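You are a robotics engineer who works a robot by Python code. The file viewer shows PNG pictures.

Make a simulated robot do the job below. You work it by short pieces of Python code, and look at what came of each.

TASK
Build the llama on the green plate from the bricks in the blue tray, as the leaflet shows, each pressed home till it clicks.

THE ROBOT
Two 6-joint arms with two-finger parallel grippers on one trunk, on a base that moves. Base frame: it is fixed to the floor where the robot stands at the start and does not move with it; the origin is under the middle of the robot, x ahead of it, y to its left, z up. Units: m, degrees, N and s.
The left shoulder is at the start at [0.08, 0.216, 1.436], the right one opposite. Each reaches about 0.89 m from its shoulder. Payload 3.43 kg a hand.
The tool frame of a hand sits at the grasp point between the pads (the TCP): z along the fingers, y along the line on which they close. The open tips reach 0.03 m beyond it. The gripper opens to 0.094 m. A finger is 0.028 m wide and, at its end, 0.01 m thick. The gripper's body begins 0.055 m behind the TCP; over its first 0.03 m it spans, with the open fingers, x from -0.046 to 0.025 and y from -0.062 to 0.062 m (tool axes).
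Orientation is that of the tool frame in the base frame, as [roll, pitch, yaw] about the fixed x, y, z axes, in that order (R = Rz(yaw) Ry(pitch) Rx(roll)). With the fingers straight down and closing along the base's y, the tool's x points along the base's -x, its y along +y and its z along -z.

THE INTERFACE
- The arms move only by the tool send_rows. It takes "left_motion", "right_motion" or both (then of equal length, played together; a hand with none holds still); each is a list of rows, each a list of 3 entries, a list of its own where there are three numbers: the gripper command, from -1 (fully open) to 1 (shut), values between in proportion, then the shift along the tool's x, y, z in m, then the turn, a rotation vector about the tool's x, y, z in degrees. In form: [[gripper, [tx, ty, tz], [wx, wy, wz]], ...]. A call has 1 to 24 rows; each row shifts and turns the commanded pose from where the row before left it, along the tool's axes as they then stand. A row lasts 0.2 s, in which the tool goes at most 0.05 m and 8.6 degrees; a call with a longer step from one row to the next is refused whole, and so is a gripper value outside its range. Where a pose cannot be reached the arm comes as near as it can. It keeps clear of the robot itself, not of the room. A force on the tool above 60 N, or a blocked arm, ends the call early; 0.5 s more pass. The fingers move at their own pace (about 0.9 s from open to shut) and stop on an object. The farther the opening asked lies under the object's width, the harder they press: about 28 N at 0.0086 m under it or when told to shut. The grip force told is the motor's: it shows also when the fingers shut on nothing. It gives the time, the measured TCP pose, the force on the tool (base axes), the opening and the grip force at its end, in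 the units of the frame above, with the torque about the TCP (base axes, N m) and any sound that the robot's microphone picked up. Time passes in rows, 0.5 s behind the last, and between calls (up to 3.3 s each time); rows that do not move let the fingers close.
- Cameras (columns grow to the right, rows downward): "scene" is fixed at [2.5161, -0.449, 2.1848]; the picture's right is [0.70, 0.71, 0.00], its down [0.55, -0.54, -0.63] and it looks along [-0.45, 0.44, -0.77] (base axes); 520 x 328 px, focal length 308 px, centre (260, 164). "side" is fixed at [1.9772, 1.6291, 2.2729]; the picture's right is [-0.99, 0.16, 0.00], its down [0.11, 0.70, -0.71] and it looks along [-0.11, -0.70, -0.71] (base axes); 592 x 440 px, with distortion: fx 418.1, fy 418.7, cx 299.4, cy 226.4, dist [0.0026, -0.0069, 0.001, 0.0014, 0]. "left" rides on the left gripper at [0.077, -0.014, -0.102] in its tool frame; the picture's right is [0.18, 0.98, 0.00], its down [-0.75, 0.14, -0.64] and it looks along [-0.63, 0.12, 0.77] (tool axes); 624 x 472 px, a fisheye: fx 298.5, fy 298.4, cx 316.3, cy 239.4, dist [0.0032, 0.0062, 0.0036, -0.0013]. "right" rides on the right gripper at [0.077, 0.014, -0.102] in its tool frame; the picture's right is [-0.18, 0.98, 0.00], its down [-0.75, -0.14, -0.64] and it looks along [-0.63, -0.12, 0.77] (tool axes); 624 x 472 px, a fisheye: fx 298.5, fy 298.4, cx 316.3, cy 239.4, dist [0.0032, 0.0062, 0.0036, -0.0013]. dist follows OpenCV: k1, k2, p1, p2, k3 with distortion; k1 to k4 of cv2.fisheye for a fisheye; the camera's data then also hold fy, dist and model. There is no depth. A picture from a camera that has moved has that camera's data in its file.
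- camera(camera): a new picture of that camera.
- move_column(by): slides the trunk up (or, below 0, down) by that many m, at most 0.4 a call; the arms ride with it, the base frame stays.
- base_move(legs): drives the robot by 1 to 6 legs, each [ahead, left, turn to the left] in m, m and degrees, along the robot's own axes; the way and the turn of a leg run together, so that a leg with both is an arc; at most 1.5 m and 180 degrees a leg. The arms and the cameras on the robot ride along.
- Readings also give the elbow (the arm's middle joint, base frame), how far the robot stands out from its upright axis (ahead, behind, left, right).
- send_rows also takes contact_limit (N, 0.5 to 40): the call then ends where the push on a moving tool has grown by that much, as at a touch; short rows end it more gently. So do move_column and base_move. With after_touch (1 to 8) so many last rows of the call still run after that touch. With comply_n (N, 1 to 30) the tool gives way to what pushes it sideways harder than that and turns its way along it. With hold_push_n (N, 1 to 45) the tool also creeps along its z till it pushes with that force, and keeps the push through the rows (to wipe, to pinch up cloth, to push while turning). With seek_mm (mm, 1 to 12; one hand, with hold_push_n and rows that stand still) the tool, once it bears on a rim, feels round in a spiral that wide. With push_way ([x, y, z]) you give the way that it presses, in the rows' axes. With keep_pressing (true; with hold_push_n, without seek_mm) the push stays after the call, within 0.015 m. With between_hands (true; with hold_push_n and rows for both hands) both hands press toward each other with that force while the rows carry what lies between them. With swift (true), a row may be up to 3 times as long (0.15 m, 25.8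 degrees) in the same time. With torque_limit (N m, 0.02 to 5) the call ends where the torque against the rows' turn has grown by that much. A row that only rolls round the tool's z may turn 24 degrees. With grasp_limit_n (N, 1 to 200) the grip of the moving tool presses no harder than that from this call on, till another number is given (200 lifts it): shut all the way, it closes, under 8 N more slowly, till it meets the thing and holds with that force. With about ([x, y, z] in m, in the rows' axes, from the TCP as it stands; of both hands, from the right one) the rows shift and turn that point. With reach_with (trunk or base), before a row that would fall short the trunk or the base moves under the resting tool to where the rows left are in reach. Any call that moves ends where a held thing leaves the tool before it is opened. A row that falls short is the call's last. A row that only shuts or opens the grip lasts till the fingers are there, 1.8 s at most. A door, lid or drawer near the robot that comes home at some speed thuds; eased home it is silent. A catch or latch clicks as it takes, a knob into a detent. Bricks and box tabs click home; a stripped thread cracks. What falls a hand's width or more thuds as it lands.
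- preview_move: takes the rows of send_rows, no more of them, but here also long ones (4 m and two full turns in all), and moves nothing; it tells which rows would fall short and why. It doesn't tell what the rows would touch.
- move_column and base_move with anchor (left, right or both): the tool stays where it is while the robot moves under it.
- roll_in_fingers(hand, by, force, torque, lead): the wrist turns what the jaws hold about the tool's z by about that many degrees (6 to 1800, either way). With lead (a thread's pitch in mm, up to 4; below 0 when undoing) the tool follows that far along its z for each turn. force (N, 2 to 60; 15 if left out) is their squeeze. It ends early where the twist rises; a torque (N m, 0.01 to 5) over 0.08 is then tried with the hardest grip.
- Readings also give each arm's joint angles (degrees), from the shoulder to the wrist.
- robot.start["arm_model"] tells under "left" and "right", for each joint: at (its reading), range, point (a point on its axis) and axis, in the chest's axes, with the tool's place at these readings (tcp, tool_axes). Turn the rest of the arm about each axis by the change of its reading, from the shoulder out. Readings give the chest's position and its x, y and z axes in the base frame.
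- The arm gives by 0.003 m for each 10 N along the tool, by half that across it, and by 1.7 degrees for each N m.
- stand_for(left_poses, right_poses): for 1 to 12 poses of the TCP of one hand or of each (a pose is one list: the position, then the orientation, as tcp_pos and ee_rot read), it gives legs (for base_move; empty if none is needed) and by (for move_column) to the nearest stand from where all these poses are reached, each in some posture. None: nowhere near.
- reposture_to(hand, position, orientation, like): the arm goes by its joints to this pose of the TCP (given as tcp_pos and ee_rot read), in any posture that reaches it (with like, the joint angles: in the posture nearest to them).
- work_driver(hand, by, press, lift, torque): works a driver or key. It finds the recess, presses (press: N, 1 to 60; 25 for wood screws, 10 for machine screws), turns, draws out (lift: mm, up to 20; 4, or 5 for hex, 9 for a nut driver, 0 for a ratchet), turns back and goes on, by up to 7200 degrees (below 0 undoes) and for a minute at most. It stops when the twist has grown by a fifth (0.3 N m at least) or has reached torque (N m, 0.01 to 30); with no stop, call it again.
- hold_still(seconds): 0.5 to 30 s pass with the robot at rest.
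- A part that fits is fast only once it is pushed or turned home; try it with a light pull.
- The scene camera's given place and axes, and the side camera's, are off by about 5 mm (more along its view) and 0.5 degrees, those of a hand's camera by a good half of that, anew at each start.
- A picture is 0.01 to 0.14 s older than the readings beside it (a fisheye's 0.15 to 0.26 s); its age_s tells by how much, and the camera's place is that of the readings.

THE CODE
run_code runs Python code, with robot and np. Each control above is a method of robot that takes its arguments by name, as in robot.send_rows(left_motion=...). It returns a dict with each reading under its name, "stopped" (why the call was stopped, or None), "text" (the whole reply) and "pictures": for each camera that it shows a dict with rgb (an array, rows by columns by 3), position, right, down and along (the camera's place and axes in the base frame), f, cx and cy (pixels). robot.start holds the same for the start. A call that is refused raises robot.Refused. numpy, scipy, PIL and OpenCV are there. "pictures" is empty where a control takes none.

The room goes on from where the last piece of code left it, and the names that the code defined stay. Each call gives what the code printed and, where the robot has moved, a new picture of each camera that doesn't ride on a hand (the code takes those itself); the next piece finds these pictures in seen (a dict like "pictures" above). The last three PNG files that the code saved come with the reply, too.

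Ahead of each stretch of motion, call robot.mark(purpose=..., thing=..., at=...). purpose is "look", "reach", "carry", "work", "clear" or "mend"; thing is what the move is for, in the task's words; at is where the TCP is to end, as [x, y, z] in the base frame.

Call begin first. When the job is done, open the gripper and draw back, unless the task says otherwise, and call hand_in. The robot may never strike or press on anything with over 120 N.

Request:
begin()

```text
The code runs in /workdir/runs/start0.
t: 0.0
left_tcp_pos: [0.5963, 0.2103, 1.0304]
left_ee_rot: [-180.0, 0.0, 180.0]
left_wrist_force: [-0.3, 0.3, -1.1]
left_wrist_torque: [0.0, 0.02, 0.0]
left_width: 0.094
left_grasp_force: 0.1
left_joint angles: [-0.5, 29.6, 0.0, 85.0, 0.0, -114.6, 0.5]
left_elbow: [0.29, 0.2154, 1.137]
right_tcp_pos: [0.5562, -0.3034, 0.9948]
right_ee_rot: [180.0, -0.1, 179.9]
right_wrist_force: [-0.4, 0.2, 1.0]
right_wrist_torque: [0.02, 0.01, -0.01]
right_width: 0.094
right_grasp_force: 0.0
right_joint angles: [10.4, 23.0, 0.0, 88.9, 0.0, -111.8, -10.4]
right_elbow: [0.2529, -0.2478, 1.114]
trunk travel left (down, up): [-0.767, 0.073]
robot x, y, heading: [-0.0018, -0.0032, -0.1]
stands out: [0.642, 0.332, 0.304, 0.365]
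chest position: [-0.0007, -0.0006, 1.435]
chest axes: [[1.0, 0.0, -0.0003], [0.0, 1.0, 0.0], [0.0003, 0.0, 1.0]]
at 0 s; pictures: scene, side
```

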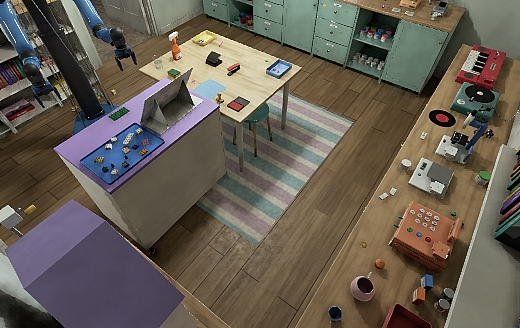

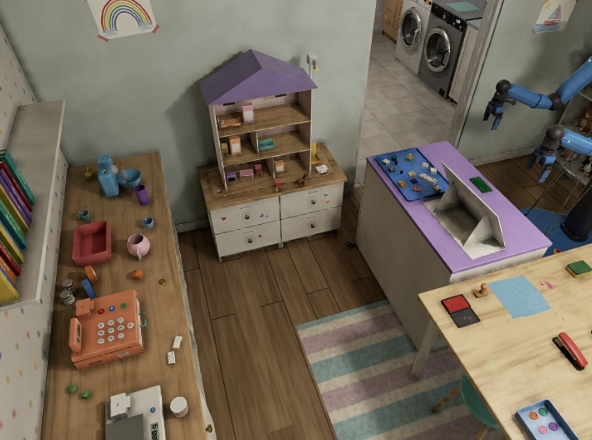

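```python
from PIL import Image
import cv2, json
print(robot.start.keys())
print(robot.start['arm_model'])
pics={}
for c in ['scene','side','left','right']:
    r=robot.camera(camera=c)
    p=r['pictures'][c]; pics[c]=p
    print(c,{k:v for k,v in p.items() if k!='rgb'})
Image.fromarray(pics['left']['rgb']).save('l.png')
Image.fromarray(pics['right']['rgb']).save('r.png')
a=Image.fromarray(pics['scene']['rgb']).crop((40,50,240,220)).resize((1000,850),Image.LANCZOS)
b=Image.fromarray(pics['side']['rgb']).crop((360,120,560,290)).resize((1000,850),Image.LANCZOS)
im=Image.new('RGB',(2000,850));im.paste(a,(0,0));im.paste(b,(1000,0));im.save('z.png')
```

```text
dict_keys(['stopped', 'text', 't', 'left_tcp_pos', 'left_ee_rot', 'left_wrist_force', 'left_wrist_torque', 'left_width', 'left_grasp_force', 'left_joint angles', 'left_elbow', 'right_tcp_pos', 'right_ee_rot', 'right_wrist_force', 'right_wrist_torque', 'right_width', 'right_grasp_force', 'right_joint angles', 'right_elbow', 'trunk travel left (down, up)', 'robot x, y, heading', 'stands out', 'chest position', 'chest axes', 'pictures', 'arm_model'])
{'left': {'at': [-0.51, 29.6, 0.0, 84.95, 0.0, -114.56, 0.51], 'range': [[-107.0, 107.0], [-66.0, 124.0], [0.0, 0.0], [2.0, 147.0], [-164.0, 164.0], [-115.0, 115.0], [-172.0, 172.0]], 'point': [[0.0796, 0.2157, 0.1021], [0.0796, 0.2157, 0.0002], [0.1333, 0.2152, -0.0943], [0.2909, 0.2138, -0.2966], [0.3987, 0.2128, -0.288], [0.5951, 0.2111, -0.1982], [0.5951, 0.2111, -0.2682]], 'axis': [[-0.0003, 0.0, 1.0], [-0.0089, -1.0, 0.0], [0.0, 0.0, 0.0], [-0.0089, -1.0, 0.0], [-0.9094, 0.0081, -0.4159], [-0.0088, -1.0, 0.0], [-0.0003, 0.0, 1.0]], 'slides': [False, False, False, False, False, False, False], 'tcp': [0.5951, 0.2111, -0.4032], 'tool_axes': [[-1.0, 0.0, -0.0003], [0.0, 1.0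, 0.0], [0.0003, 0.0, -1.0]]}, 'right': {'at': [10.36, 22.95, 0.0, 88.88, 0.0, -111.83, -10.36], 'range': [[-107.0, 107.0], [-66.0, 124.0], [0.0, 0.0], [2.0, 147.0], [-164.0, 164.0], [-115.0, 115.0], [-172.0, 172.0]], 'point': [[0.0796, -0.2156, 0.1021], [0.0796, -0.2156, 0.0002], [0.1213, -0.2232, -0.0999], [0.2522, -0.2471, -0.319], [0.3586, -0.2666, -0.3156], [0.5557, -0.3026, -0.2352], [0.5558, -0.3026, -0.3052]], 'axis': [[0.0003, 0.0, -1.0], [-0.1798, -0.9837, 0.0], [0.0, 0.0, 0.0], [-0.1798, -0.9837, 0.0], [0.9131, -0.1669, 0.3721], [-0.1798, -0.9837, 0.0], [0.0002, -0.0001, -1.0]], 'slides': [False, False, False, False, False, False, False], 'tcp': [0.5558, -0.3026, -0.4402], 'tool_axes': [[-1.0, 0.0, -0.0002], [0.0, 1.0, -0.0001], [0.0002, -0.0001, -1.0]]}}
scene {'position': array([ 2.5161, -0.449 ,  2.1848]), 'right': array([0.7004, 0.7137, 0.    ]), 'down': array([ 0.5522, -0.5418, -0.6337]), 'along': array([-0.4523,  0.4438, -0.7736]), 'f': 307.6, 'cx': 260.0, 'cy': 164.0, 'age_s': 0.032}
side {'position': array([1.9772, 1.6291, 2.2729]), 'right': array([-0.9873,  0.159 ,  0.    ]), 'down': array([ 0.1127,  0.7001, -0.7051]), 'along': array([-0.1121, -0.6961, -0.7092]), 'f': 418.1, 'cx': 299.4, 'cy': 226.4, 'fy': 418.7, 'dist': array([ 0.0026, -0.0069,  0.001 ,  0.0014,  0.    ]), 'model': 'radial', 'age_s': 0.046}
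left {'position': array([0.5199, 0.1966, 1.1333]), 'right': array([-0.1854,  0.9826, -0.0013]), 'down': array([0.7531, 0.1429, 0.6421]), 'along': array([ 0.6311,  0.1182, -0.7666]), 'f': 298.5, 'cx': 316.3, 'cy': 239.4, 'fy': 298.4, 'dist': array([ 0.0032,  0.0062,  0.0036, -0.0013]), 'model': 'fisheye', 'age_s': 0.18}
right {'position': array([ 0.4795, -0.2874,  1.0966]), 'right': array([1.823e-01, 9.832e-01, 4.000e-04]), 'down': array([ 0.754 , -0.1402,  0.6417]), 'along': array([ 0.6311, -0.1168, -0.7669]), 'f': 298.5, 'cx': 316.3, 'cy': 239.4, 'fy': 298.4, 'dist': array([ 0.0032,  0.0062,  0.0036, -0.0013]), 'model': 'fisheye', 'age_s': 0.167}
at 0 s; pictures: l.png, r.png, z.png
```

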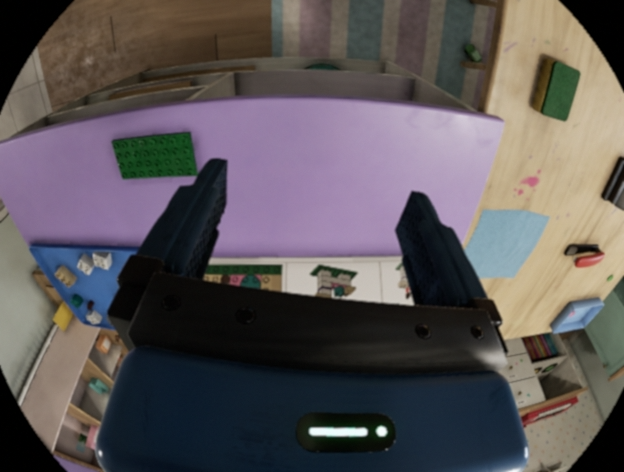

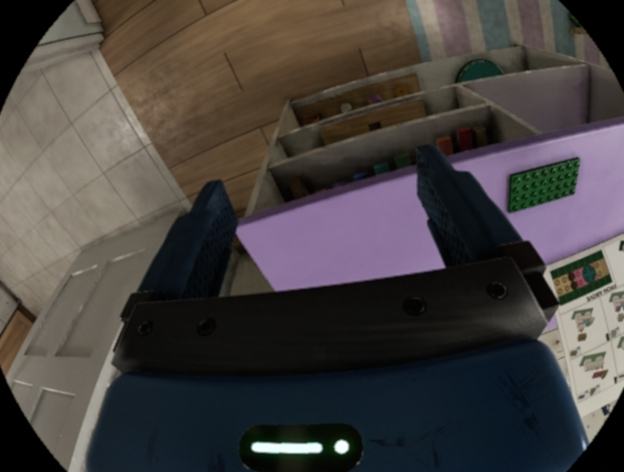

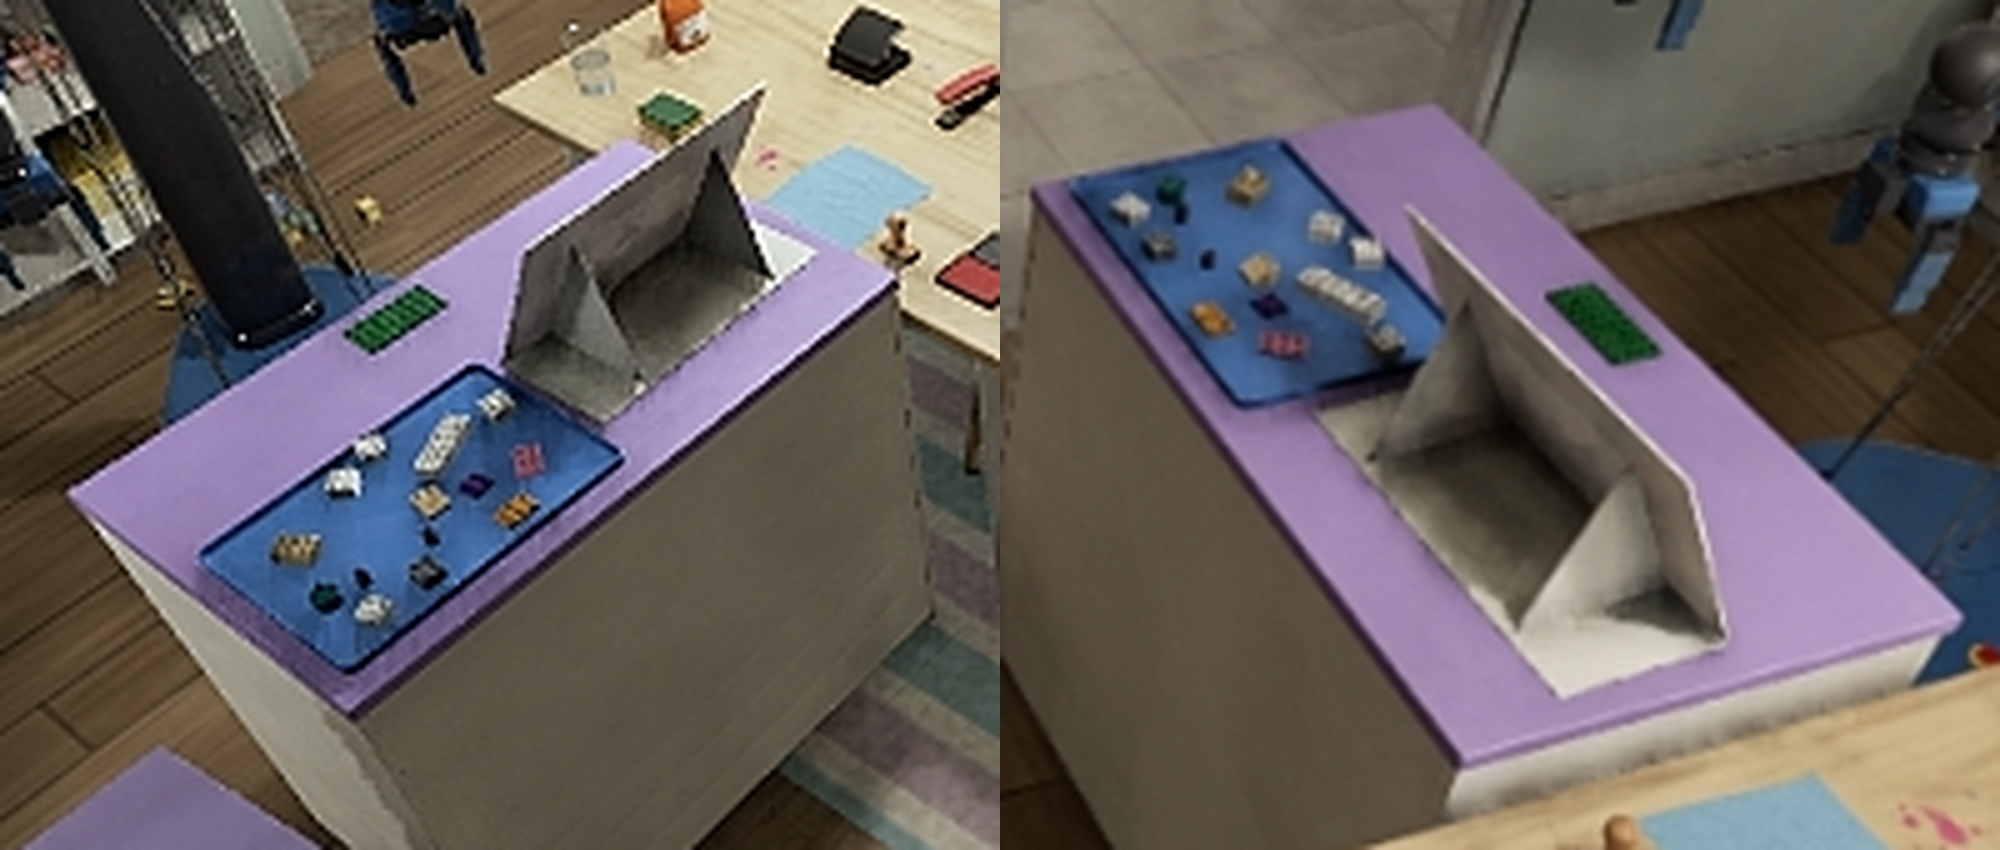

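```python
from scipy.spatial.transform import Rotation as Rot
from scipy.optimize import least_squares
def Kof(p): return np.array([[p['f'],0,p['cx']],[0,p.get('fy',p['f']),p['cy']],[0,0,1.]])
def Rof(p):
    R=np.stack([p['right'],p['down'],p['along']],1).astype(float)
    u,s,vt=np.linalg.svd(R); return u@vt
def ray(p,uv):
    uv=np.array(uv,float).reshape(-1,2)
    K=Kof(p)
    x=(uv[:,0]-K[0,2])/K[0,0]; y=(uv[:,1]-K[1,2])/K[1,1]
    if p.get('model')=='fisheye':
        td=np.hypot(x,y); th=td.copy(); k=p['dist']
        for i in range(10):
            f=th*(1+k[0]*th**2+k[1]*th**4+k[2]*th**6+k[3]*th**8)-td
            df=1+3*k[0]*th**2+5*k[1]*th**4+7*k[2]*th**6+9*k[3]*th**8
            th-=f/df
        s=np.sin(th)/np.maximum(td,1e-9)
        d=np.stack([x*s,y*s,np.cos(th)],1)
    else:
        if 'dist' in p:
            q=cv2.undistortPoints(uv.reshape(-1,1,2),K,np.array(p['dist'])).reshape(-1,2); x,y=q[:,0],q[:,1]
        d=np.stack([x,y,np.ones_like(x)],1); d/=np.linalg.norm(d,axis=1,keepdims=True)
    return d@Rof(p).T
def proj(p,X):
    X=np.array(X,float); sh=X.shape[:-1]; X=X.reshape(-1,3)
    c=(X-p['position'])@Rof(p); K=Kof(p)
    if p.get('model')=='fisheye':
        r=np.hypot(c[:,0],c[:,1]); th=np.arctan2(r,c[:,2]); k=p['dist']
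        td=th*(1+k[0]*th**2+k[1]*th**4+k[2]*th**6+k[3]*th**8)
        s=td/np.maximum(r,1e-12); x=c[:,0]*s;y=c[:,1]*s
    else:
        x=c[:,0]/c[:,2];y=c[:,1]/c[:,2]
        if 'dist' in p:
            k1,k2,p1,p2,k3=p['dist']; r2=x*x+y*y; f=1+k1*r2+k2*r2**2+k3*r2**3
            x,y=x*f+2*p1*x*y+p2*(r2+2*x*x), y*f+p1*(r2+2*y*y)+2*p2*x*y
    return np.stack([K[0,0]*x+K[0,2],K[1,1]*y+K[1,2]],1).reshape(sh+(2,))
def onz(p,uv,z):
    d=ray(p,uv); t=(z-p['position'][2])/d[:,2]
    return p['position']+d*t[:,None]
def tri(obs):
    A=np.zeros((3,3));b=np.zeros(3)
    for p,uv in obs:
        d=ray(p,uv)[0]; M=np.eye(3)-np.outer(d,d); A+=M;b+=M@p['position']
    X=np.linalg.solve(A,b)
    return X,[np.round(proj(p,X)-np.array(uv),1) for p,uv in obs]
S=lambda x,y:(40+x/5-.5,50+y/5-.5)
D=lambda x,y:(360+(x-1000)/5-.5,120+y/5-.5)
P0=dict(pics)
sc,sd,L,R_=pics['scene'],pics['side'],pics['left'],pics['right']
np.set_printoptions(precision=4,suppress=True,linewidth=160)
print('plate')
print(tri([(sc,S(345,332)),(sd,D(1594,283)),(L,(112,140)),(R_,(510,175))]))
print(tri([(sc,S(422,285)),(sd,D(1661,353)),(L,(191,131)),(R_,(579,157))]))
print(tri([(sc,S(447,305)),(sd,D(1614,364)),(L,(197,175)),(R_,(576,192))]))
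print(tri([(sc,S(372,354)),(sd,D(1547,292)),(L,(123,179)),(R_,(508,212))]))
print('table')
print(tri([(sc,S(68,492)),(sd,D(1436,104)),(R_,(237,226))]))
print(tri([(sc,S(352,708)),(sd,D(1031,187))]))
print(tri([(sc,S(897,277)),(sd,D(1460,757))]))
print(tri([(sc,S(632,141)),(sd,D(1962,612)),(L,(503,120))]))
print('tray')
print(tri([(sc,S(196,556)),(sd,D(1283,139))]))
print(tri([(sc,S(345,672)),(sd,D(1070,180))]))
print(tri([(sc,S(625,457)),(sd,D(1240,407))]))
print('leaflet')
print(tri([(sc,S(523,250)),(sd,D(1408,205))]))
print(tri([(sc,S(765,87)),(sd,D(1692,487))]))
print(tri([(sc,S(605,424)),(sd,D(1312,410))]))
print(tri([(sc,S(816,255)),(sd,D(1562,698))]))
```

```text
plate
(array([ 0.6756, -0.0693,  0.7842]), [array([ 1.3, -1.3]), array([-0.6,  0.1]), array([-2.1, -3.7]), array([-5.5,  1.9])])
(array([0.6558, 0.0559, 0.783 ]), [array([ 1.2, -1.5]), array([-0.2, -0.1]), array([-3. , -3.9]), array([-6.3,  1.7])])
(array([0.7164, 0.0646, 0.7849]), [array([ 1.7, -2.2]), array([-0.3, -0.4]), array([-2.7, -5.2]), array([-8.4,  1.8])])
(array([ 0.738 , -0.0611,  0.7843]), [array([ 1.5, -1.8]), array([-0.9,  0.2]), array([-2.7, -4.2]), array([-6.1,  1.8])])
table
(array([ 0.6999, -0.4529,  0.7727]), [array([ 1.8, -0.9]), array([-0.7,  0.4]), array([-8.1,  0.2])])
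(array([ 1.2479, -0.3674,  0.772 ]), [array([0.2, 0.1]), array([ 0.1, -0.1])])
(array([1.0917, 0.54  , 0.7601]), [array([0., 0.]), array([ 0.1, -0.1])])
(array([0.5548, 0.4573, 0.7728]), [array([ 0.2, -1.4]), array([-2.1,  0.5]), array([-2.3, -4.4])])
tray
(array([ 0.9224, -0.3964,  0.7837]), [array([-0.2, -0.2]), array([-0.2,  0.2])])
(array([ 1.2076, -0.351 ,  0.787 ]), [array([-0.2, -0.2]), array([-0.2,  0.2])])
(array([1.1366, 0.0611, 0.7761]), [array([0., 0.]), array([ 0.1, -0. ])])
leaflet
(array([1.0169, 0.0702, 1.0322]), [array([-0.2, -0.2]), array([-0.2,  0.3])])
(array([0.9289, 0.4815, 1.0214]), [array([-0.3, -0.3]), array([-0.5,  0.5])])
(array([1.0627, 0.0767, 0.773 ]), [array([-0.2, -0.2]), array([-0.3,  0.2])])
(array([0.969 , 0.4887, 0.7594]), [array([-0.1, -0.2]), array([-0.2,  0.2])])
at 0 s; pictures: none, as the robot has not moved
```

```python
def rectify(p,o,ex,ey,w,h,ppm,interp=cv2.INTER_CUBIC):
    u=(np.arange(int(w*ppm))+.5)/ppm; v=(np.arange(int(h*ppm))+.5)/ppm
    U,V=np.meshgrid(u,v)
    X=np.array(o)+U[...,None]*np.array(ex)+V[...,None]*np.array(ey)
    m=proj(p,X).astype(np.float32)
    return cv2.remap(p['rgb'],m[...,0],m[...,1],interp)
def virt(p,target,fov,size=900,up=(0,0,1)):
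    a=np.array(target,float)-p['position'];a/=np.linalg.norm(a)
    r=np.cross(a,up);r/=np.linalg.norm(r);d=np.cross(a,r)
    t=np.tan(np.radians(fov/2))
    return rectify(p,p['position']+a-t*r-t*d,r,d,2*t,2*t,size/(2*t)+1e-6)
def save(n,*ims):
    h=max(i.shape[0] for i in ims)
    Image.fromarray(np.hstack([np.pad(i,((0,h-i.shape[0]),(0,0),(0,0))) for i in ims])).save(n)
save('a.png',virt(R_,(0.93,0.15,0.88),40),virt(L,(0.87,0.25,0.8),60))
save('b.png',virt(sc,(0.1,0,0.5),35),virt(sd,(0.2,0,0.4),30))
print(onz(L,[(205,259),(402,258)],0.775), onz(R_,[(546,266),(623,234)],0.775))
```

```text
[[0.895  0.0692 0.775 ]
 [0.8283 0.4028 0.775 ]] [[0.8921 0.0906 0.775 ]
 [0.8498 0.3154 0.775 ]]
at 0 s; pictures: a.png, b.png
```

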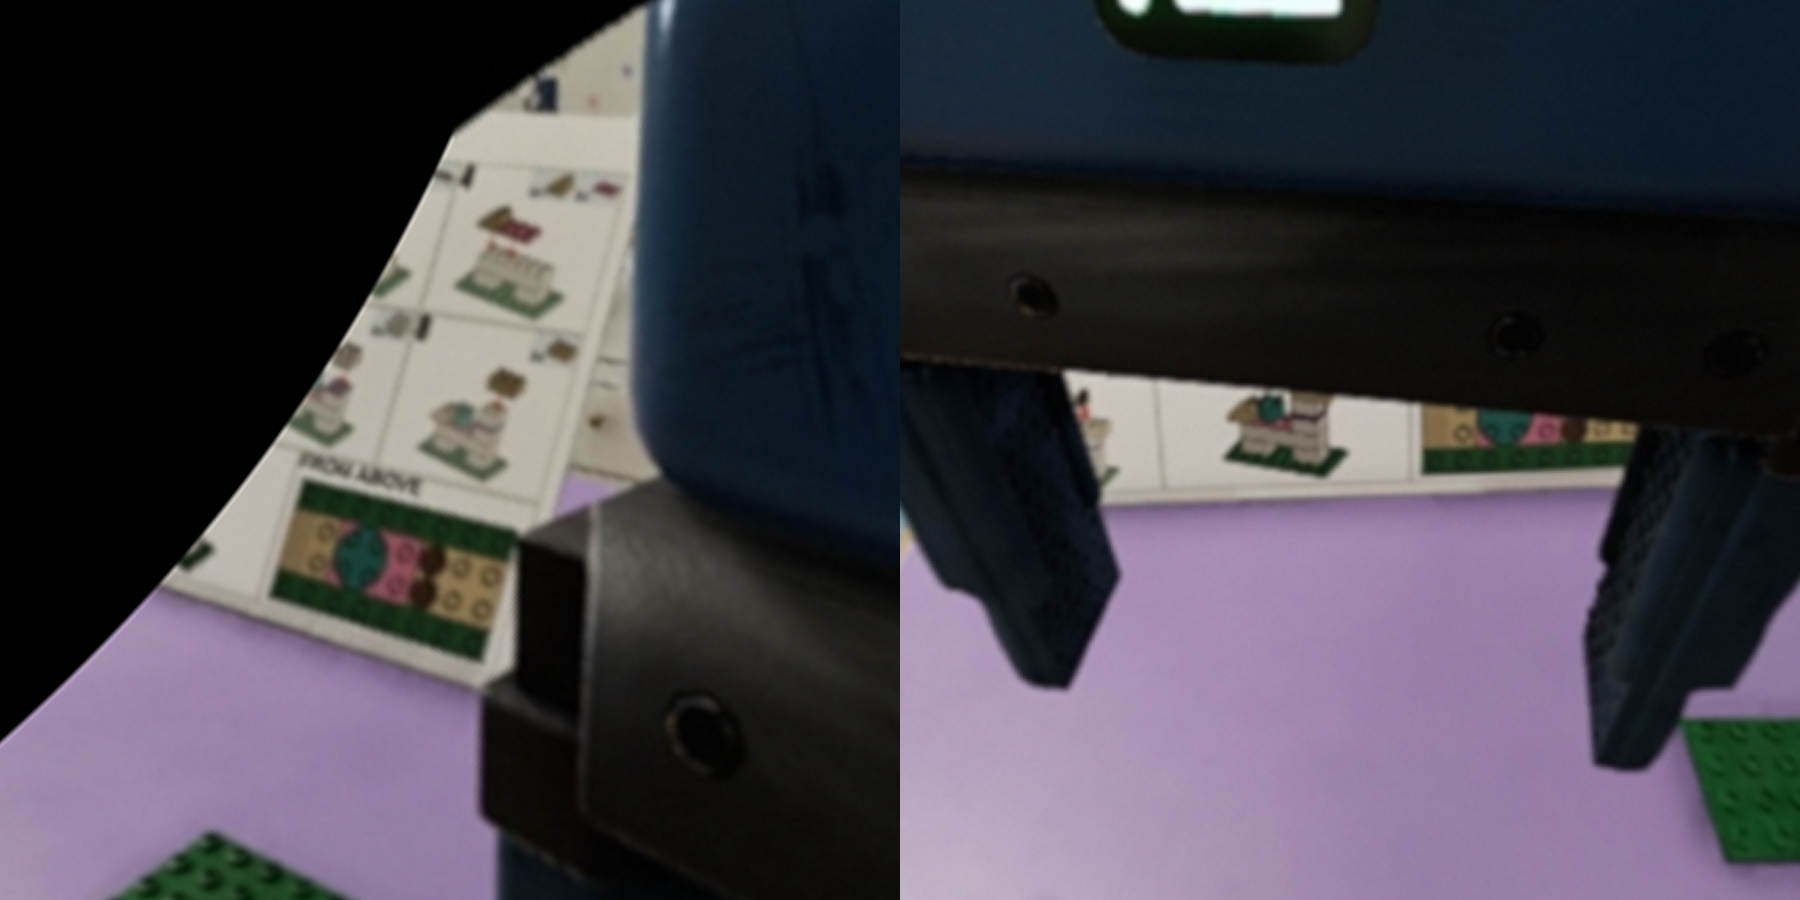

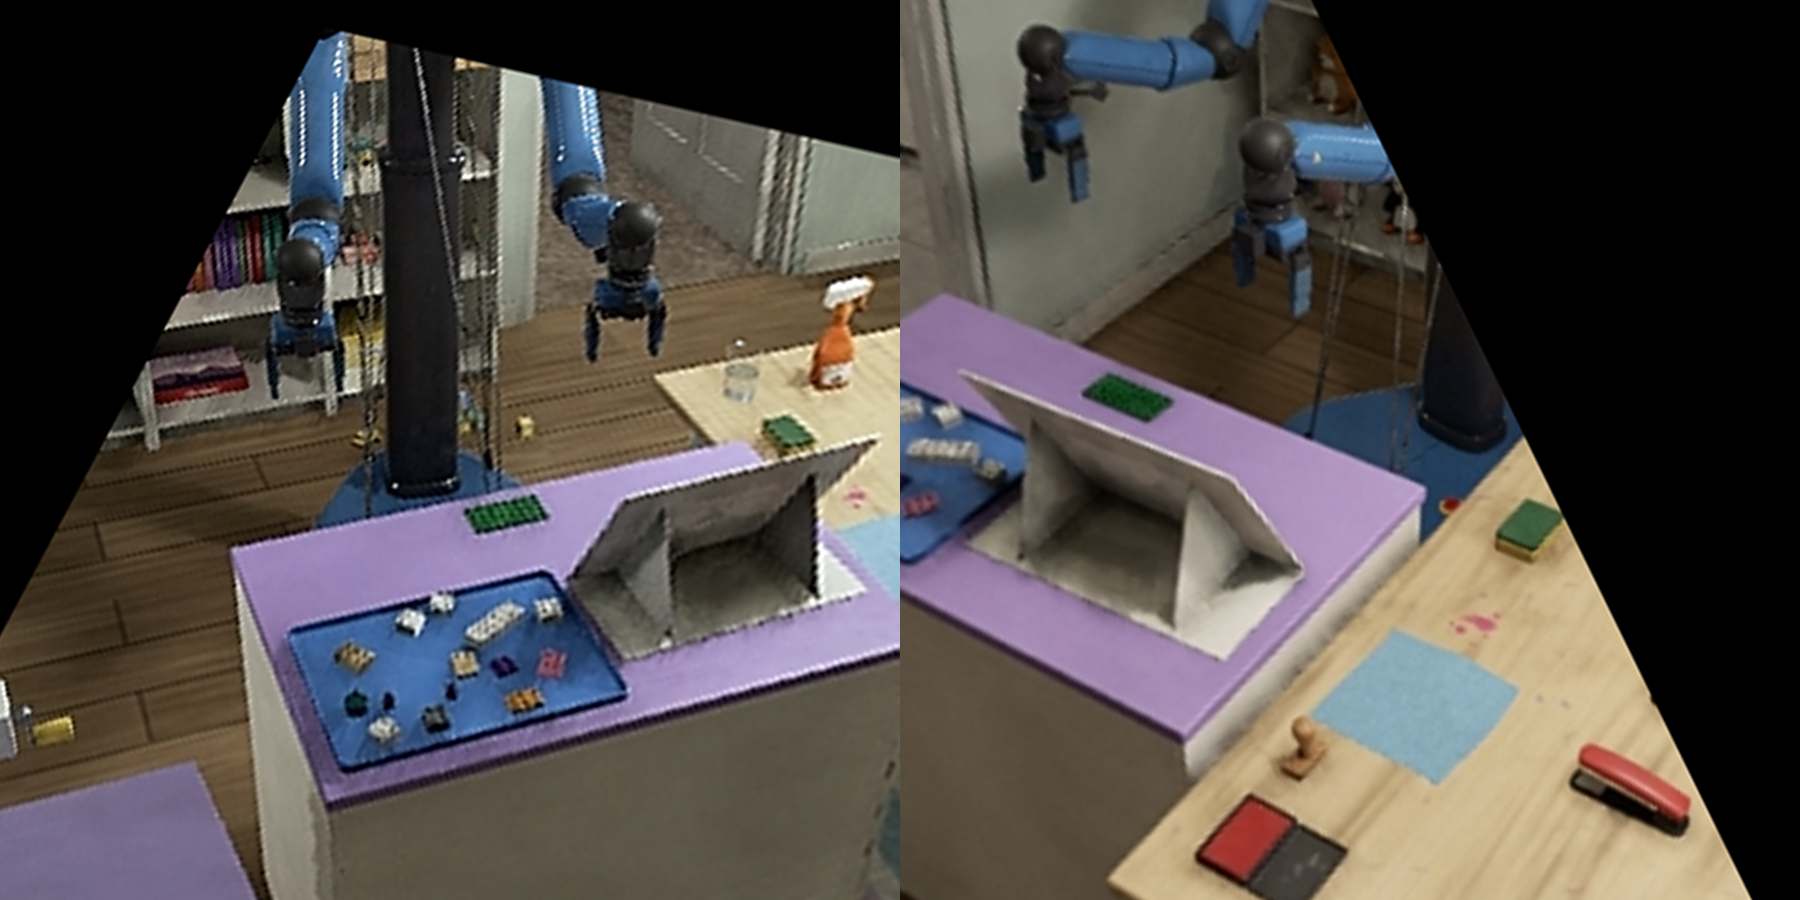

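```python
from scipy.spatial.transform import Slerp
ST=dict(robot.start)
def upd(r):
    for k,v in r.items():
        if k not in('pictures',): ST[k]=v
    return r
def pose(h): return np.array(ST[h+'_tcp_pos'],float), Rot.from_euler('xyz',ST[h+'_ee_rot'],degrees=True).as_matrix()
def Rz(a): return Rot.from_euler('z',a,degrees=True).as_matrix()
def Ry(a): return Rot.from_euler('y',a,degrees=True).as_matrix()
def Rx(a): return Rot.from_euler('x',a,degrees=True).as_matrix()
RD=np.diag([-1.,1,-1])
def Rdown(yaw=0,pitch=0): return Rz(yaw)@Ry(-pitch)@RD
CAM={}
for h in('left','right'):
    p,R=pose(h); c=P0[h]
    CAM[h]=(R.T@(c['position']-p),R.T@Rof(c))
    print(h,CAM[h])
def fakecam(h,p,R):
    c=dict(P0[h]); t,Q=CAM[h]; c['position']=p+R@t; M=R@Q
    c['right'],c['down'],c['along']=M.T; return c
AM=robot.start['arm_model']
def fk(h,q,full=False):
    m=AM[h]; R=np.eye(3); t=np.zeros(3); pts=[]
    for i in range(7):
        ax=np.array(m['axis'][i]); pt=np.array(m['point'][i]); pts.append(R@pt+t)
        if np.linalg.norm(ax)<.5: continue
        Ri=Rot.from_rotvec(ax/np.linalg.norm(ax)*np.radians(q[i]-m['at'][i])).as_matrix()
        t=t+R@(pt-Ri@pt); R=R@Ri
    out=(R@np.array(m['tcp'])+t, R@np.array(m['tool_axes']).T)
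    return out+(pts,) if full else out
LB0,LB1,LT0,LT1=np.array([0.815,0.465,0.775]),np.array([0.90,0.055,0.775]),np.array([0.929,0.485,1.03]),np.array([1.015,0.075,1.03])
def leafgrid(c):
    im=c['rgb'].copy()
    s=np.linspace(0,1,30)[:,None]
    for a in np.linspace(0,1,4):
        for A,B in(((LB0+(LB1-LB0)*a),(LT0+(LT1-LT0)*a)),((LB0+(LT0-LB0)*a*.9),(LB1+(LT1-LB1)*a*.9))):
            cv2.polylines(im,[proj(c,A+(B-A)*s).astype(np.int32)],False,(255,0,0),1)
    return im
ims=[]
for p,R in [((0.72,0.24,1.03),Rdown(8,60)),((0.78,0.25,1.02),Rdown(8,62)),((0.80,0.26,0.98),Rdown(8,55))]:
    c=fakecam('left',np.array(p),R); ims.append(leafgrid(c)); print(c['position'])
save('a.png',*ims)
```

```text
left (array([ 0.0764, -0.0137, -0.1029]), array([[ 0.1854, -0.7532, -0.6312],
       [ 0.9827,  0.1429,  0.1181],
       [ 0.0012, -0.6421,  0.7666]]))
right (array([ 0.0769,  0.0159, -0.1017]), array([[-0.1807, -0.7531, -0.6326],
       [ 0.9835, -0.1388, -0.1156],
       [-0.0007, -0.6431,  0.7658]]))
[0.5958 0.2087 1.0153]
[0.6564 0.2188 1.0009]
[0.675  0.2286 0.9764]
at 0 s; pictures: a.png
```

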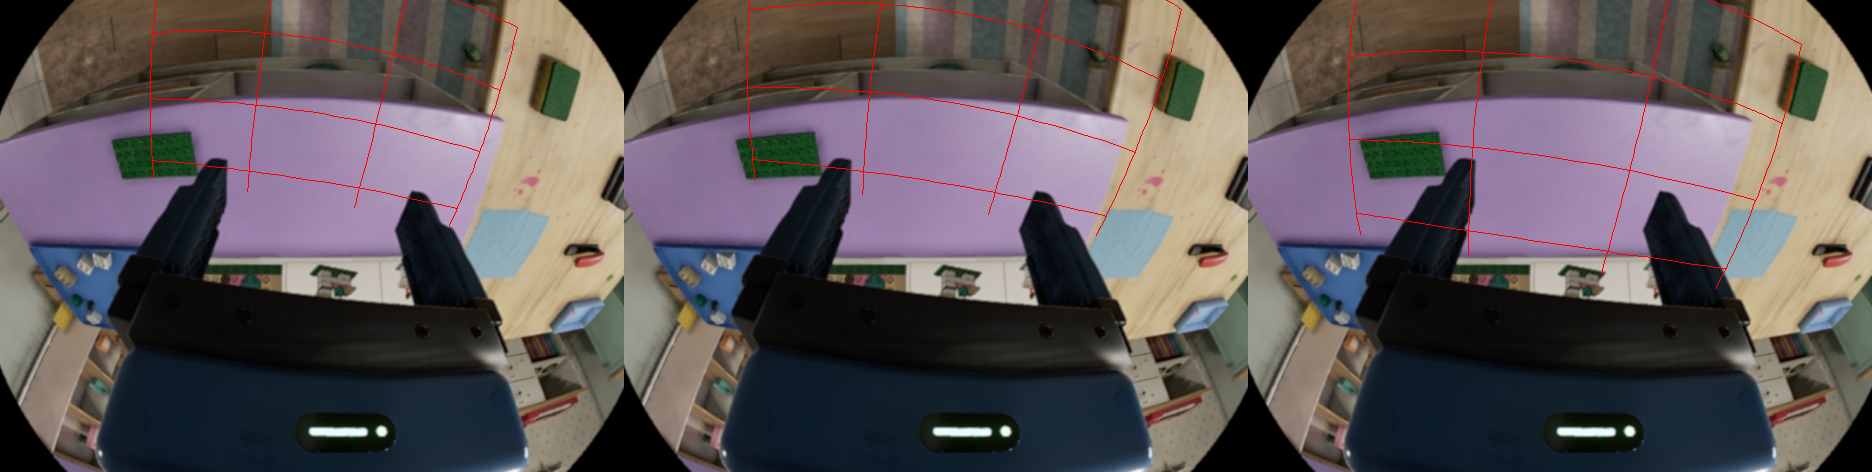

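```python
GR={'left':-1.,'right':-1.}
def g_of(w): return float(np.clip(1-2*w/0.094,-1,1))
def rows_from(p0,R0,poses,grips):
    rows=[];p,R=p0,R0
    for (p1,R1),g in zip(poses,grips):
        rows.append([float(g),[float(x) for x in R.T@(p1-p)],[float(x) for x in Rot.from_matrix(R.T@R1).as_rotvec(degrees=True)]])
        p,R=p1,R1
    return rows
def ease(n):
    if n<=2: return np.arange(1,n+1)/n
    w=np.ones(n); w[0]=w[-1]=.5
    if n>=6: w[0]=w[-1]=.35; w[1]=w[-2]=.75
    return np.cumsum(w)/w.sum()
def path(p0,R0,p1,R1,via=(),v=0.04,w=7.5,rr=(0,1),rad=0.04,nmin=1):
    pts=[np.array(p0,float)]+[np.array(x,float) for x in via]+[np.array(p1,float)]
    dense=[pts[0]]
    for i in range(1,len(pts)-1):
        a,b,c=pts[i-1],pts[i],pts[i+1]
        la,lc=np.linalg.norm(b-a),np.linalg.norm(c-b)
        A=b+(a-b)/la*min(rad,la*.5); C=b+(c-b)/lc*min(rad,lc*.5)
        for t in np.linspace(0,1,12): dense.append((1-t)**2*A+2*t*(1-t)*b+t*t*C)
    dense.append(pts[-1]); dense=np.array(dense)
    s=np.r_[0,np.cumsum(np.linalg.norm(np.diff(dense,axis=0),axis=1)+1e-9)]
    rv=Rot.from_matrix(R0.T@R1).as_rotvec()
    for n in range(nmin,200):
        f=ease(n)
        P=np.stack([np.interp(f*s[-1],s,dense[:,k]) for k in range(3)],1)
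        fr=np.clip((f-rr[0])/(rr[1]-rr[0]),0,1)
        if np.diff(np.r_[0,f]).max()*s[-1]<=v and np.diff(np.r_[0,fr]).max()*np.degrees(np.linalg.norm(rv))<=w: break
    return [(P[i],R0@Rot.from_rotvec(rv*fr[i]).as_matrix()) for i in range(n)]
def brief(r,h='right'):
    print('t',r.get('t'),'stopped:',r['stopped'],'|',r[h+'_tcp_pos'],r[h+'_ee_rot'],'F',r[h+'_wrist_force'],'T',r[h+'_wrist_torque'],'w',r[h+'_width'],'g',r[h+'_grasp_force'],'q',r.get(h+'_joint angles'))
    ex={k:v for k,v in r.items() if k not in robot.start}
    if ex: print('   extra',ex)
def go(h,p1,R1,g=None,dry=False,send={},**kw):
    p0,R0=pose(h); ps=path(p0,R0,p1,R1,**kw)
    if g is None: g=GR[h]
    rows=rows_from(p0,R0,ps,[g]*len(ps))
    if dry:
        print(len(rows),robot.preview_move(**{h+'_motion':rows[:24]})['text']); return
    GR[h]=g
    for i in range(0,len(rows),24):
        r=upd(robot.send_rows(**{h+'_motion':rows[i:i+24]},**send)); brief(r,h)
        if r['stopped']: break
    return r
SH=[]
def shot(h):
    r=robot.camera(camera=h); c=dict(r['pictures'][h])
    if h in GR: c['tcp']=pose(h); c['w']=ST[h+'_width']
    c['name']=h; SH.append(c); return c
pL=np.array([0.785,0.255,0.99]); RL=Rdown(6,47)
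save('a.png',leafgrid(fakecam('left',pL,RL)))
go('left',pL,RL,dry=True)
```

```text
9 every row is in reach
at 0 s; pictures: scene, side, a.png
```

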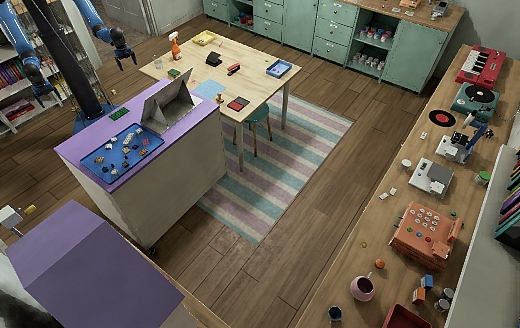

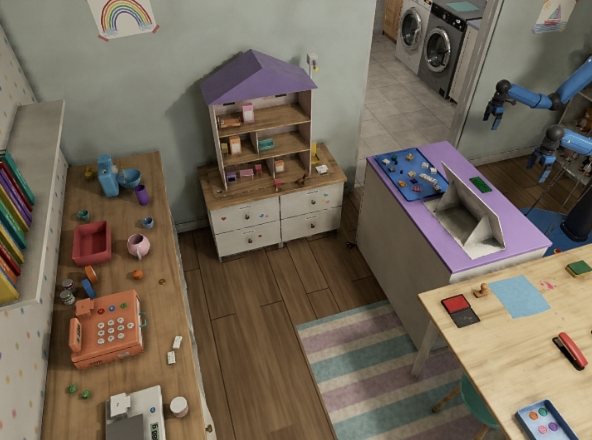

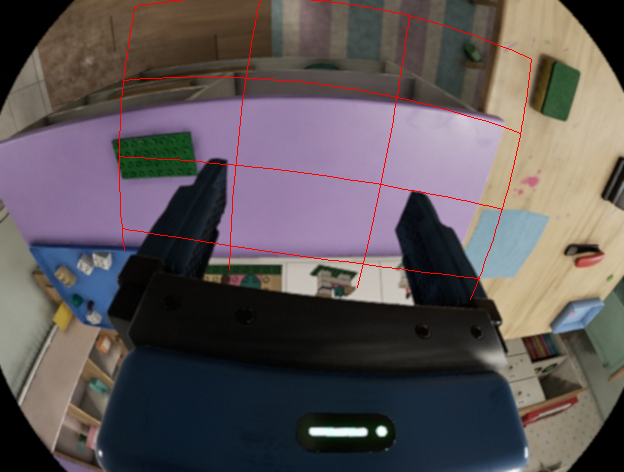

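```python
pL=np.array([0.78,0.255,0.99]); RL=Rdown(6,45)
robot.mark(purpose='look',thing='leaflet',at=pL.tolist())
r=go('left',pL,RL,g=0.9)
print(r['text'])
cs=[shot('left') for i in range(6)]
cL=dict(cs[-1]); cL['rgb']=np.mean([c['rgb'] for c in cs],0).round().astype(np.uint8)
save('l.png',cL['rgb'])
ex=(LT1-LT0);W=np.linalg.norm(ex);ex/=W;ey=LB0-LT0;H=np.linalg.norm(ey);ey/=H
save('a.png',rectify(cL,LT0-.02*ex-.02*ey,ex,ey,W+.04,H+.04,4000))
```

```text
t 2.1 stopped: None | [0.7786, 0.2572, 0.9905] [-180.0, 45.2, -174.2] F [0.6, -0.2, 0.9] T [0.0, 0.0, 0.01] w 0.0054 g 0.0 q [2.6, 34.6, 0.0, 57.9, -3.3, -47.5, 4.6]
   extra {"left joints allow a turn about the tool's z of": [170.0, -160.0]}
t: 2.1
left_tcp_pos: [0.7786, 0.2572, 0.9905]
left_ee_rot: [-180.0, 45.2, -174.2]
left_wrist_force: [0.6, -0.2, 0.9]
left_wrist_torque: [0.0, 0.0, 0.01]
left_width: 0.0054
left_grasp_force: 0.0
left_joint angles: [2.6, 34.6, 0.0, 57.9, -3.3, -47.5, 4.6]
left_elbow: [0.314, 0.2245, 1.1584]
right_tcp_pos: [0.5564, -0.3035, 0.9944]
right_ee_rot: [180.0, -0.1, 179.9]
right_wrist_force: [0.0, -0.6, 0.9]
right_wrist_torque: [0.01, -0.01, -0.04]
right_width: 0.094
right_grasp_force: 0.1
right_joint angles: [10.4, 23.0, 0.0, 88.8, 0.0, -111.8, -10.4]
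right_elbow: [0.2529, -0.2478, 1.114]
left joints allow a turn about the tool's z of: [170.0, -160.0]
trunk travel left (down, up): [-0.767, 0.073]
robot x, y, heading: [-0.0018, -0.0032, -0.1]
stands out: [0.811, 0.332, 0.304, 0.365]
chest position: [-0.0007, -0.0008, 1.435]
chest axes: [[1.0, 0.0, -0.0002], [0.0, 1.0, 0.0001], [0.0002, -0.0001, 1.0]]
at 2 s; pictures: scene, side, l.png, a.png
```

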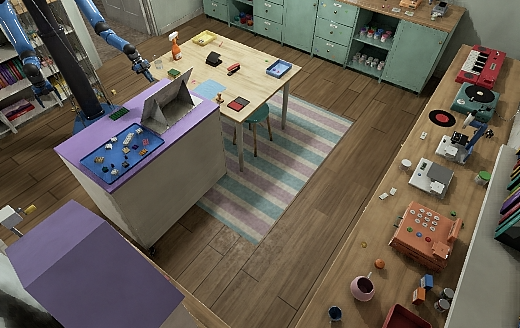

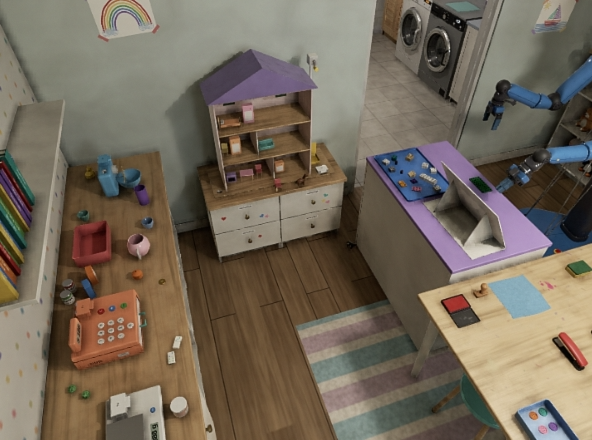

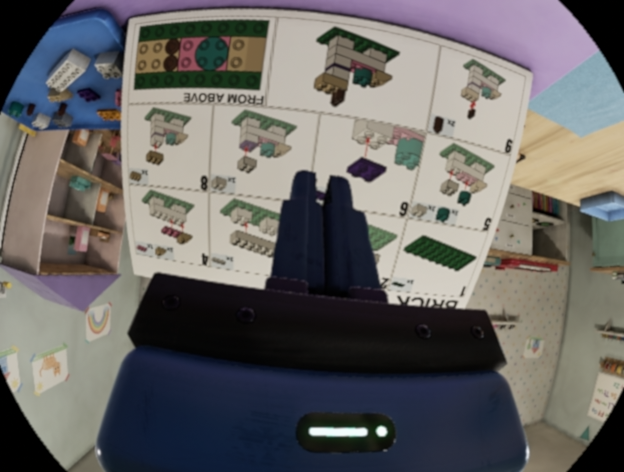

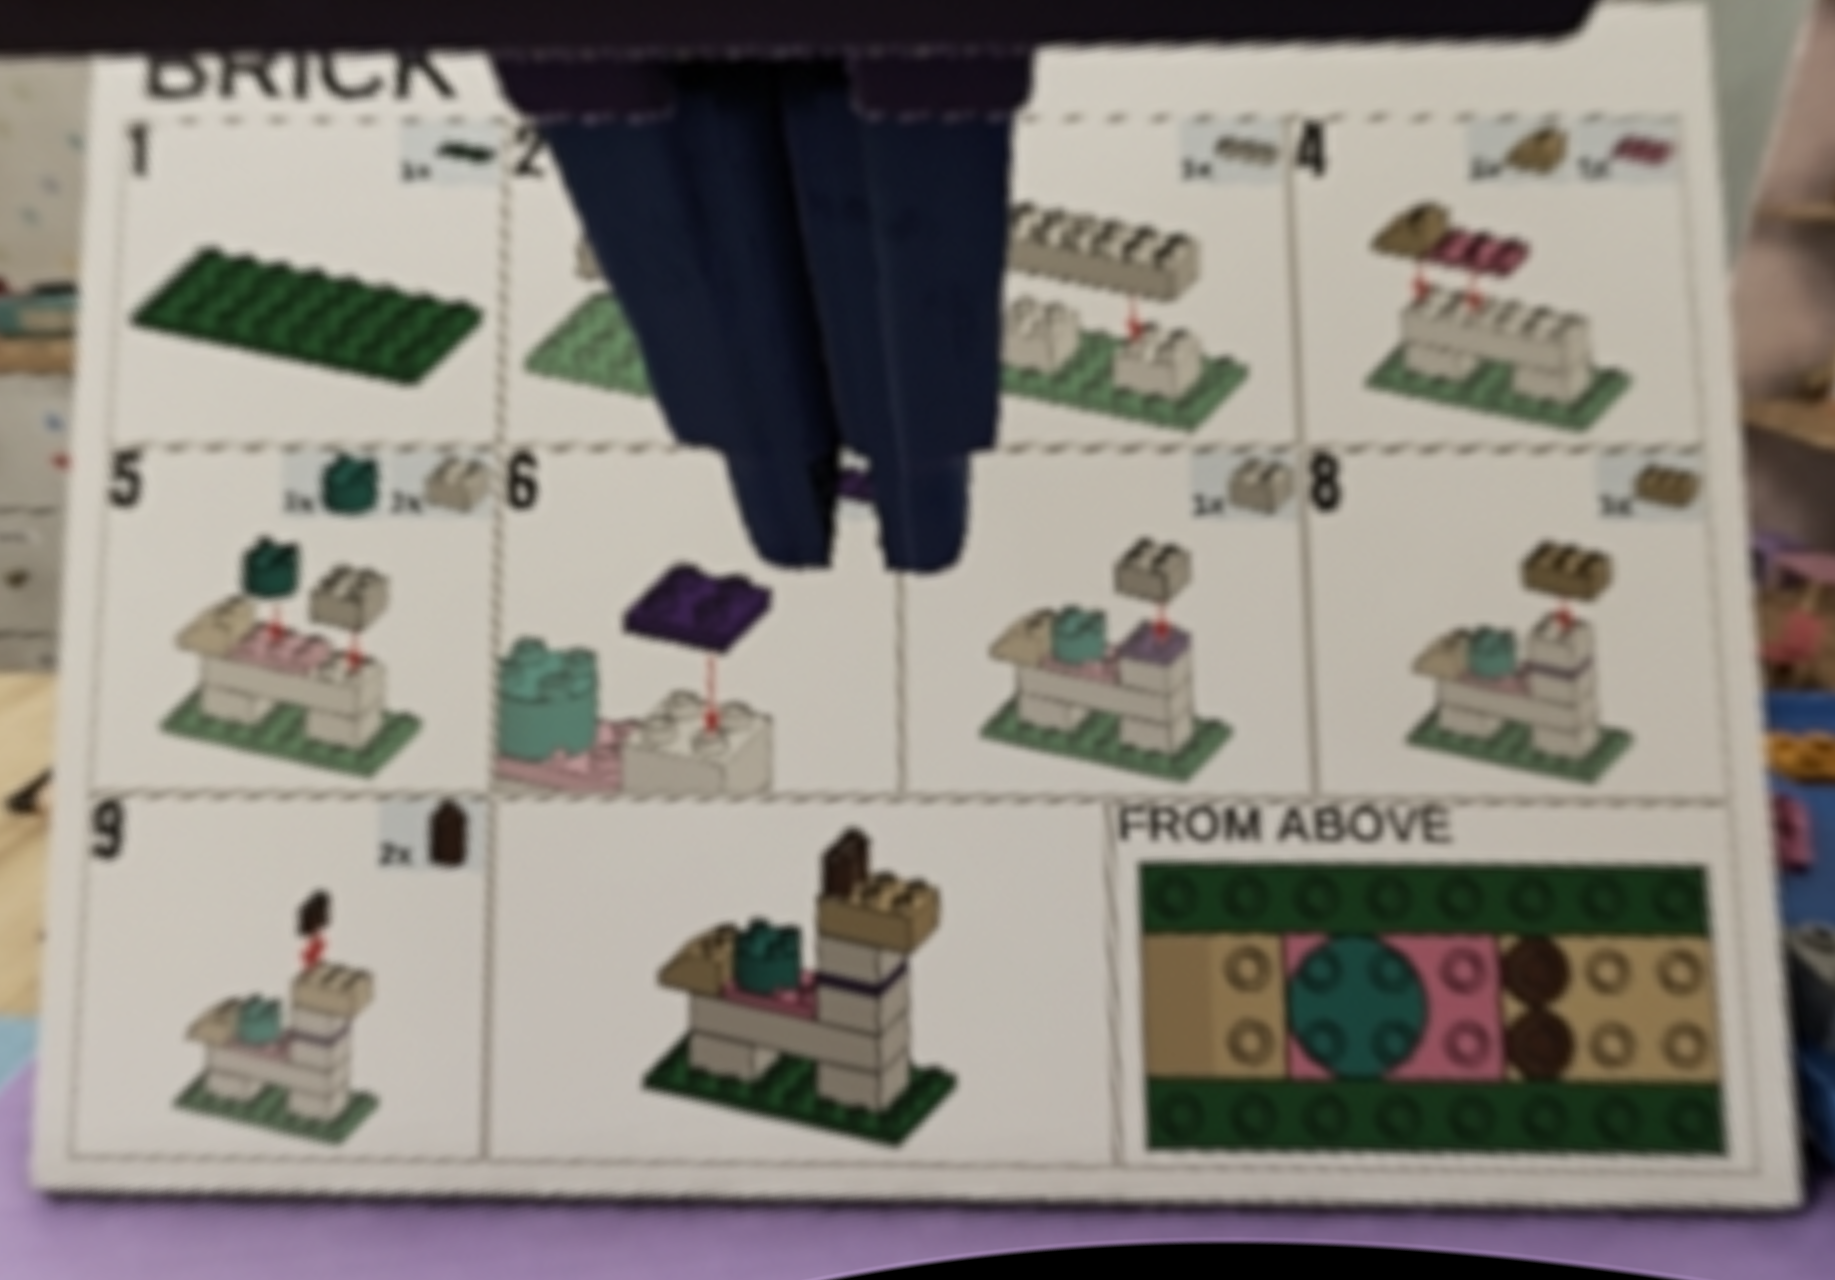

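```python
o=LT0-.02*ex-.02*ey
def pan(x0,y0,x1,y1,s=9000): return rectify(cL,o+ex*x0/4000+ey*y0/4000,ex,ey,(x1-x0)/4000,(y1-y0)/4000,s,cv2.INTER_LANCZOS4)
def sharp(im,s=5,a=1.0):
    b=cv2.GaussianBlur(im,(0,0),s); return cv2.addWeighted(im,1+a,b,-a,0)
save('a.png',sharp(pan(600,800,1000,1160)),sharp(pan(1300,110,1700,450)))
def avg(n,k=6):
    cs=[shot(n) for i in range(k)]
    c=dict(cs[-1]); c['rgb']=np.mean([x['rgb'] for x in cs],0).round().astype(np.uint8); return c
sc=avg('scene');sd=avg('side')
def top(c,x1,y1,w,h,z,ppm): # x up, y to left; top-left corner at (x1,y1)
    return rectify(c,(x1,y1,z),(0,-1,0),(-1,0,0),w,h,ppm)
save('b.png',top(sc,1.25,0.1,0.52,0.45,0.79,1900),top(sd,1.25,0.1,0.52,0.45,0.79,1900))
save('c.png',top(cL,1.25,0.1,0.52,0.45,0.79,1900),top(L,1.25,0.1,0.52,0.45,0.79,1900))
B0={}
for n,a,b in [('w1',(496,404),(1385,340)),('w2',(370,446),(1366,251)),('w3',(343,482),(1324,226)),('w4',(373,610),(1130,207)),('body',(443,447),(1341,294)),('slope',(429,501),(1260,270)),('head',(297,549),(1249,184)),('pink',(528,459),(1283,345)),('purple',(477,486),(1268,304)),('teal',(326,597),(1171,191)),('e1',(431,535),(1207,260)),('e2',(363,578),(1181,213)),('grey',(427,571),(1158,245)),('orange',(516,511),(1212,318))]:
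    X,e=tri([(sc,S(*a)),(sd,D(*b))]);B0[n]=X;print(n,X,e)
```

```text
w1 [ 0.9479 -0.0085  0.786 ] [array([-0.1, -0.1]), array([-0.1,  0.1])]
w2 [ 0.9084 -0.1617  0.7888] [array([0.1, 0.1]), array([ 0.1, -0.1])]
w3 [ 0.9392 -0.2152  0.7877] [array([-0.1, -0.1]), array([-0.1,  0.1])]
w4 [ 1.1523 -0.2861  0.7891] [array([0., 0.]), array([ 0., -0.])]
body [ 0.9647 -0.0957  0.783 ] [array([-0.2, -0.2]), array([-0.2,  0.2])]
slope [ 1.0379 -0.1542  0.7828] [array([0., 0.]), array([ 0., -0.])]
head [ 0.9998 -0.3062  0.7883] [array([-0.3, -0.3]), array([-0.3,  0.3])]
pink [ 1.0555 -0.0285  0.7776] [array([0., 0.]), array([ 0.1, -0.1])]
purple [ 1.049  -0.0981  0.7774] [array([-0.2, -0.2]), array([-0.2,  0.2])]
teal [ 1.0916 -0.3153  0.7843] [array([-0., -0.]), array([-0.,  0.])]
e1 [ 1.0922 -0.1804  0.7845] [array([0.1, 0.1]), array([ 0.1, -0.1])]
e2 [ 1.0943 -0.2709  0.784 ] [array([-0.1, -0.1]), array([-0.1,  0.1])]
grey [ 1.1414 -0.2124  0.7873] [array([0., 0.]), array([ 0., -0.])]
orange [ 1.119  -0.0853  0.7767] [array([-0.2, -0.2]), array([-0.2,  0.2])]
at 2 s; pictures: a.png, b.png, c.png
```

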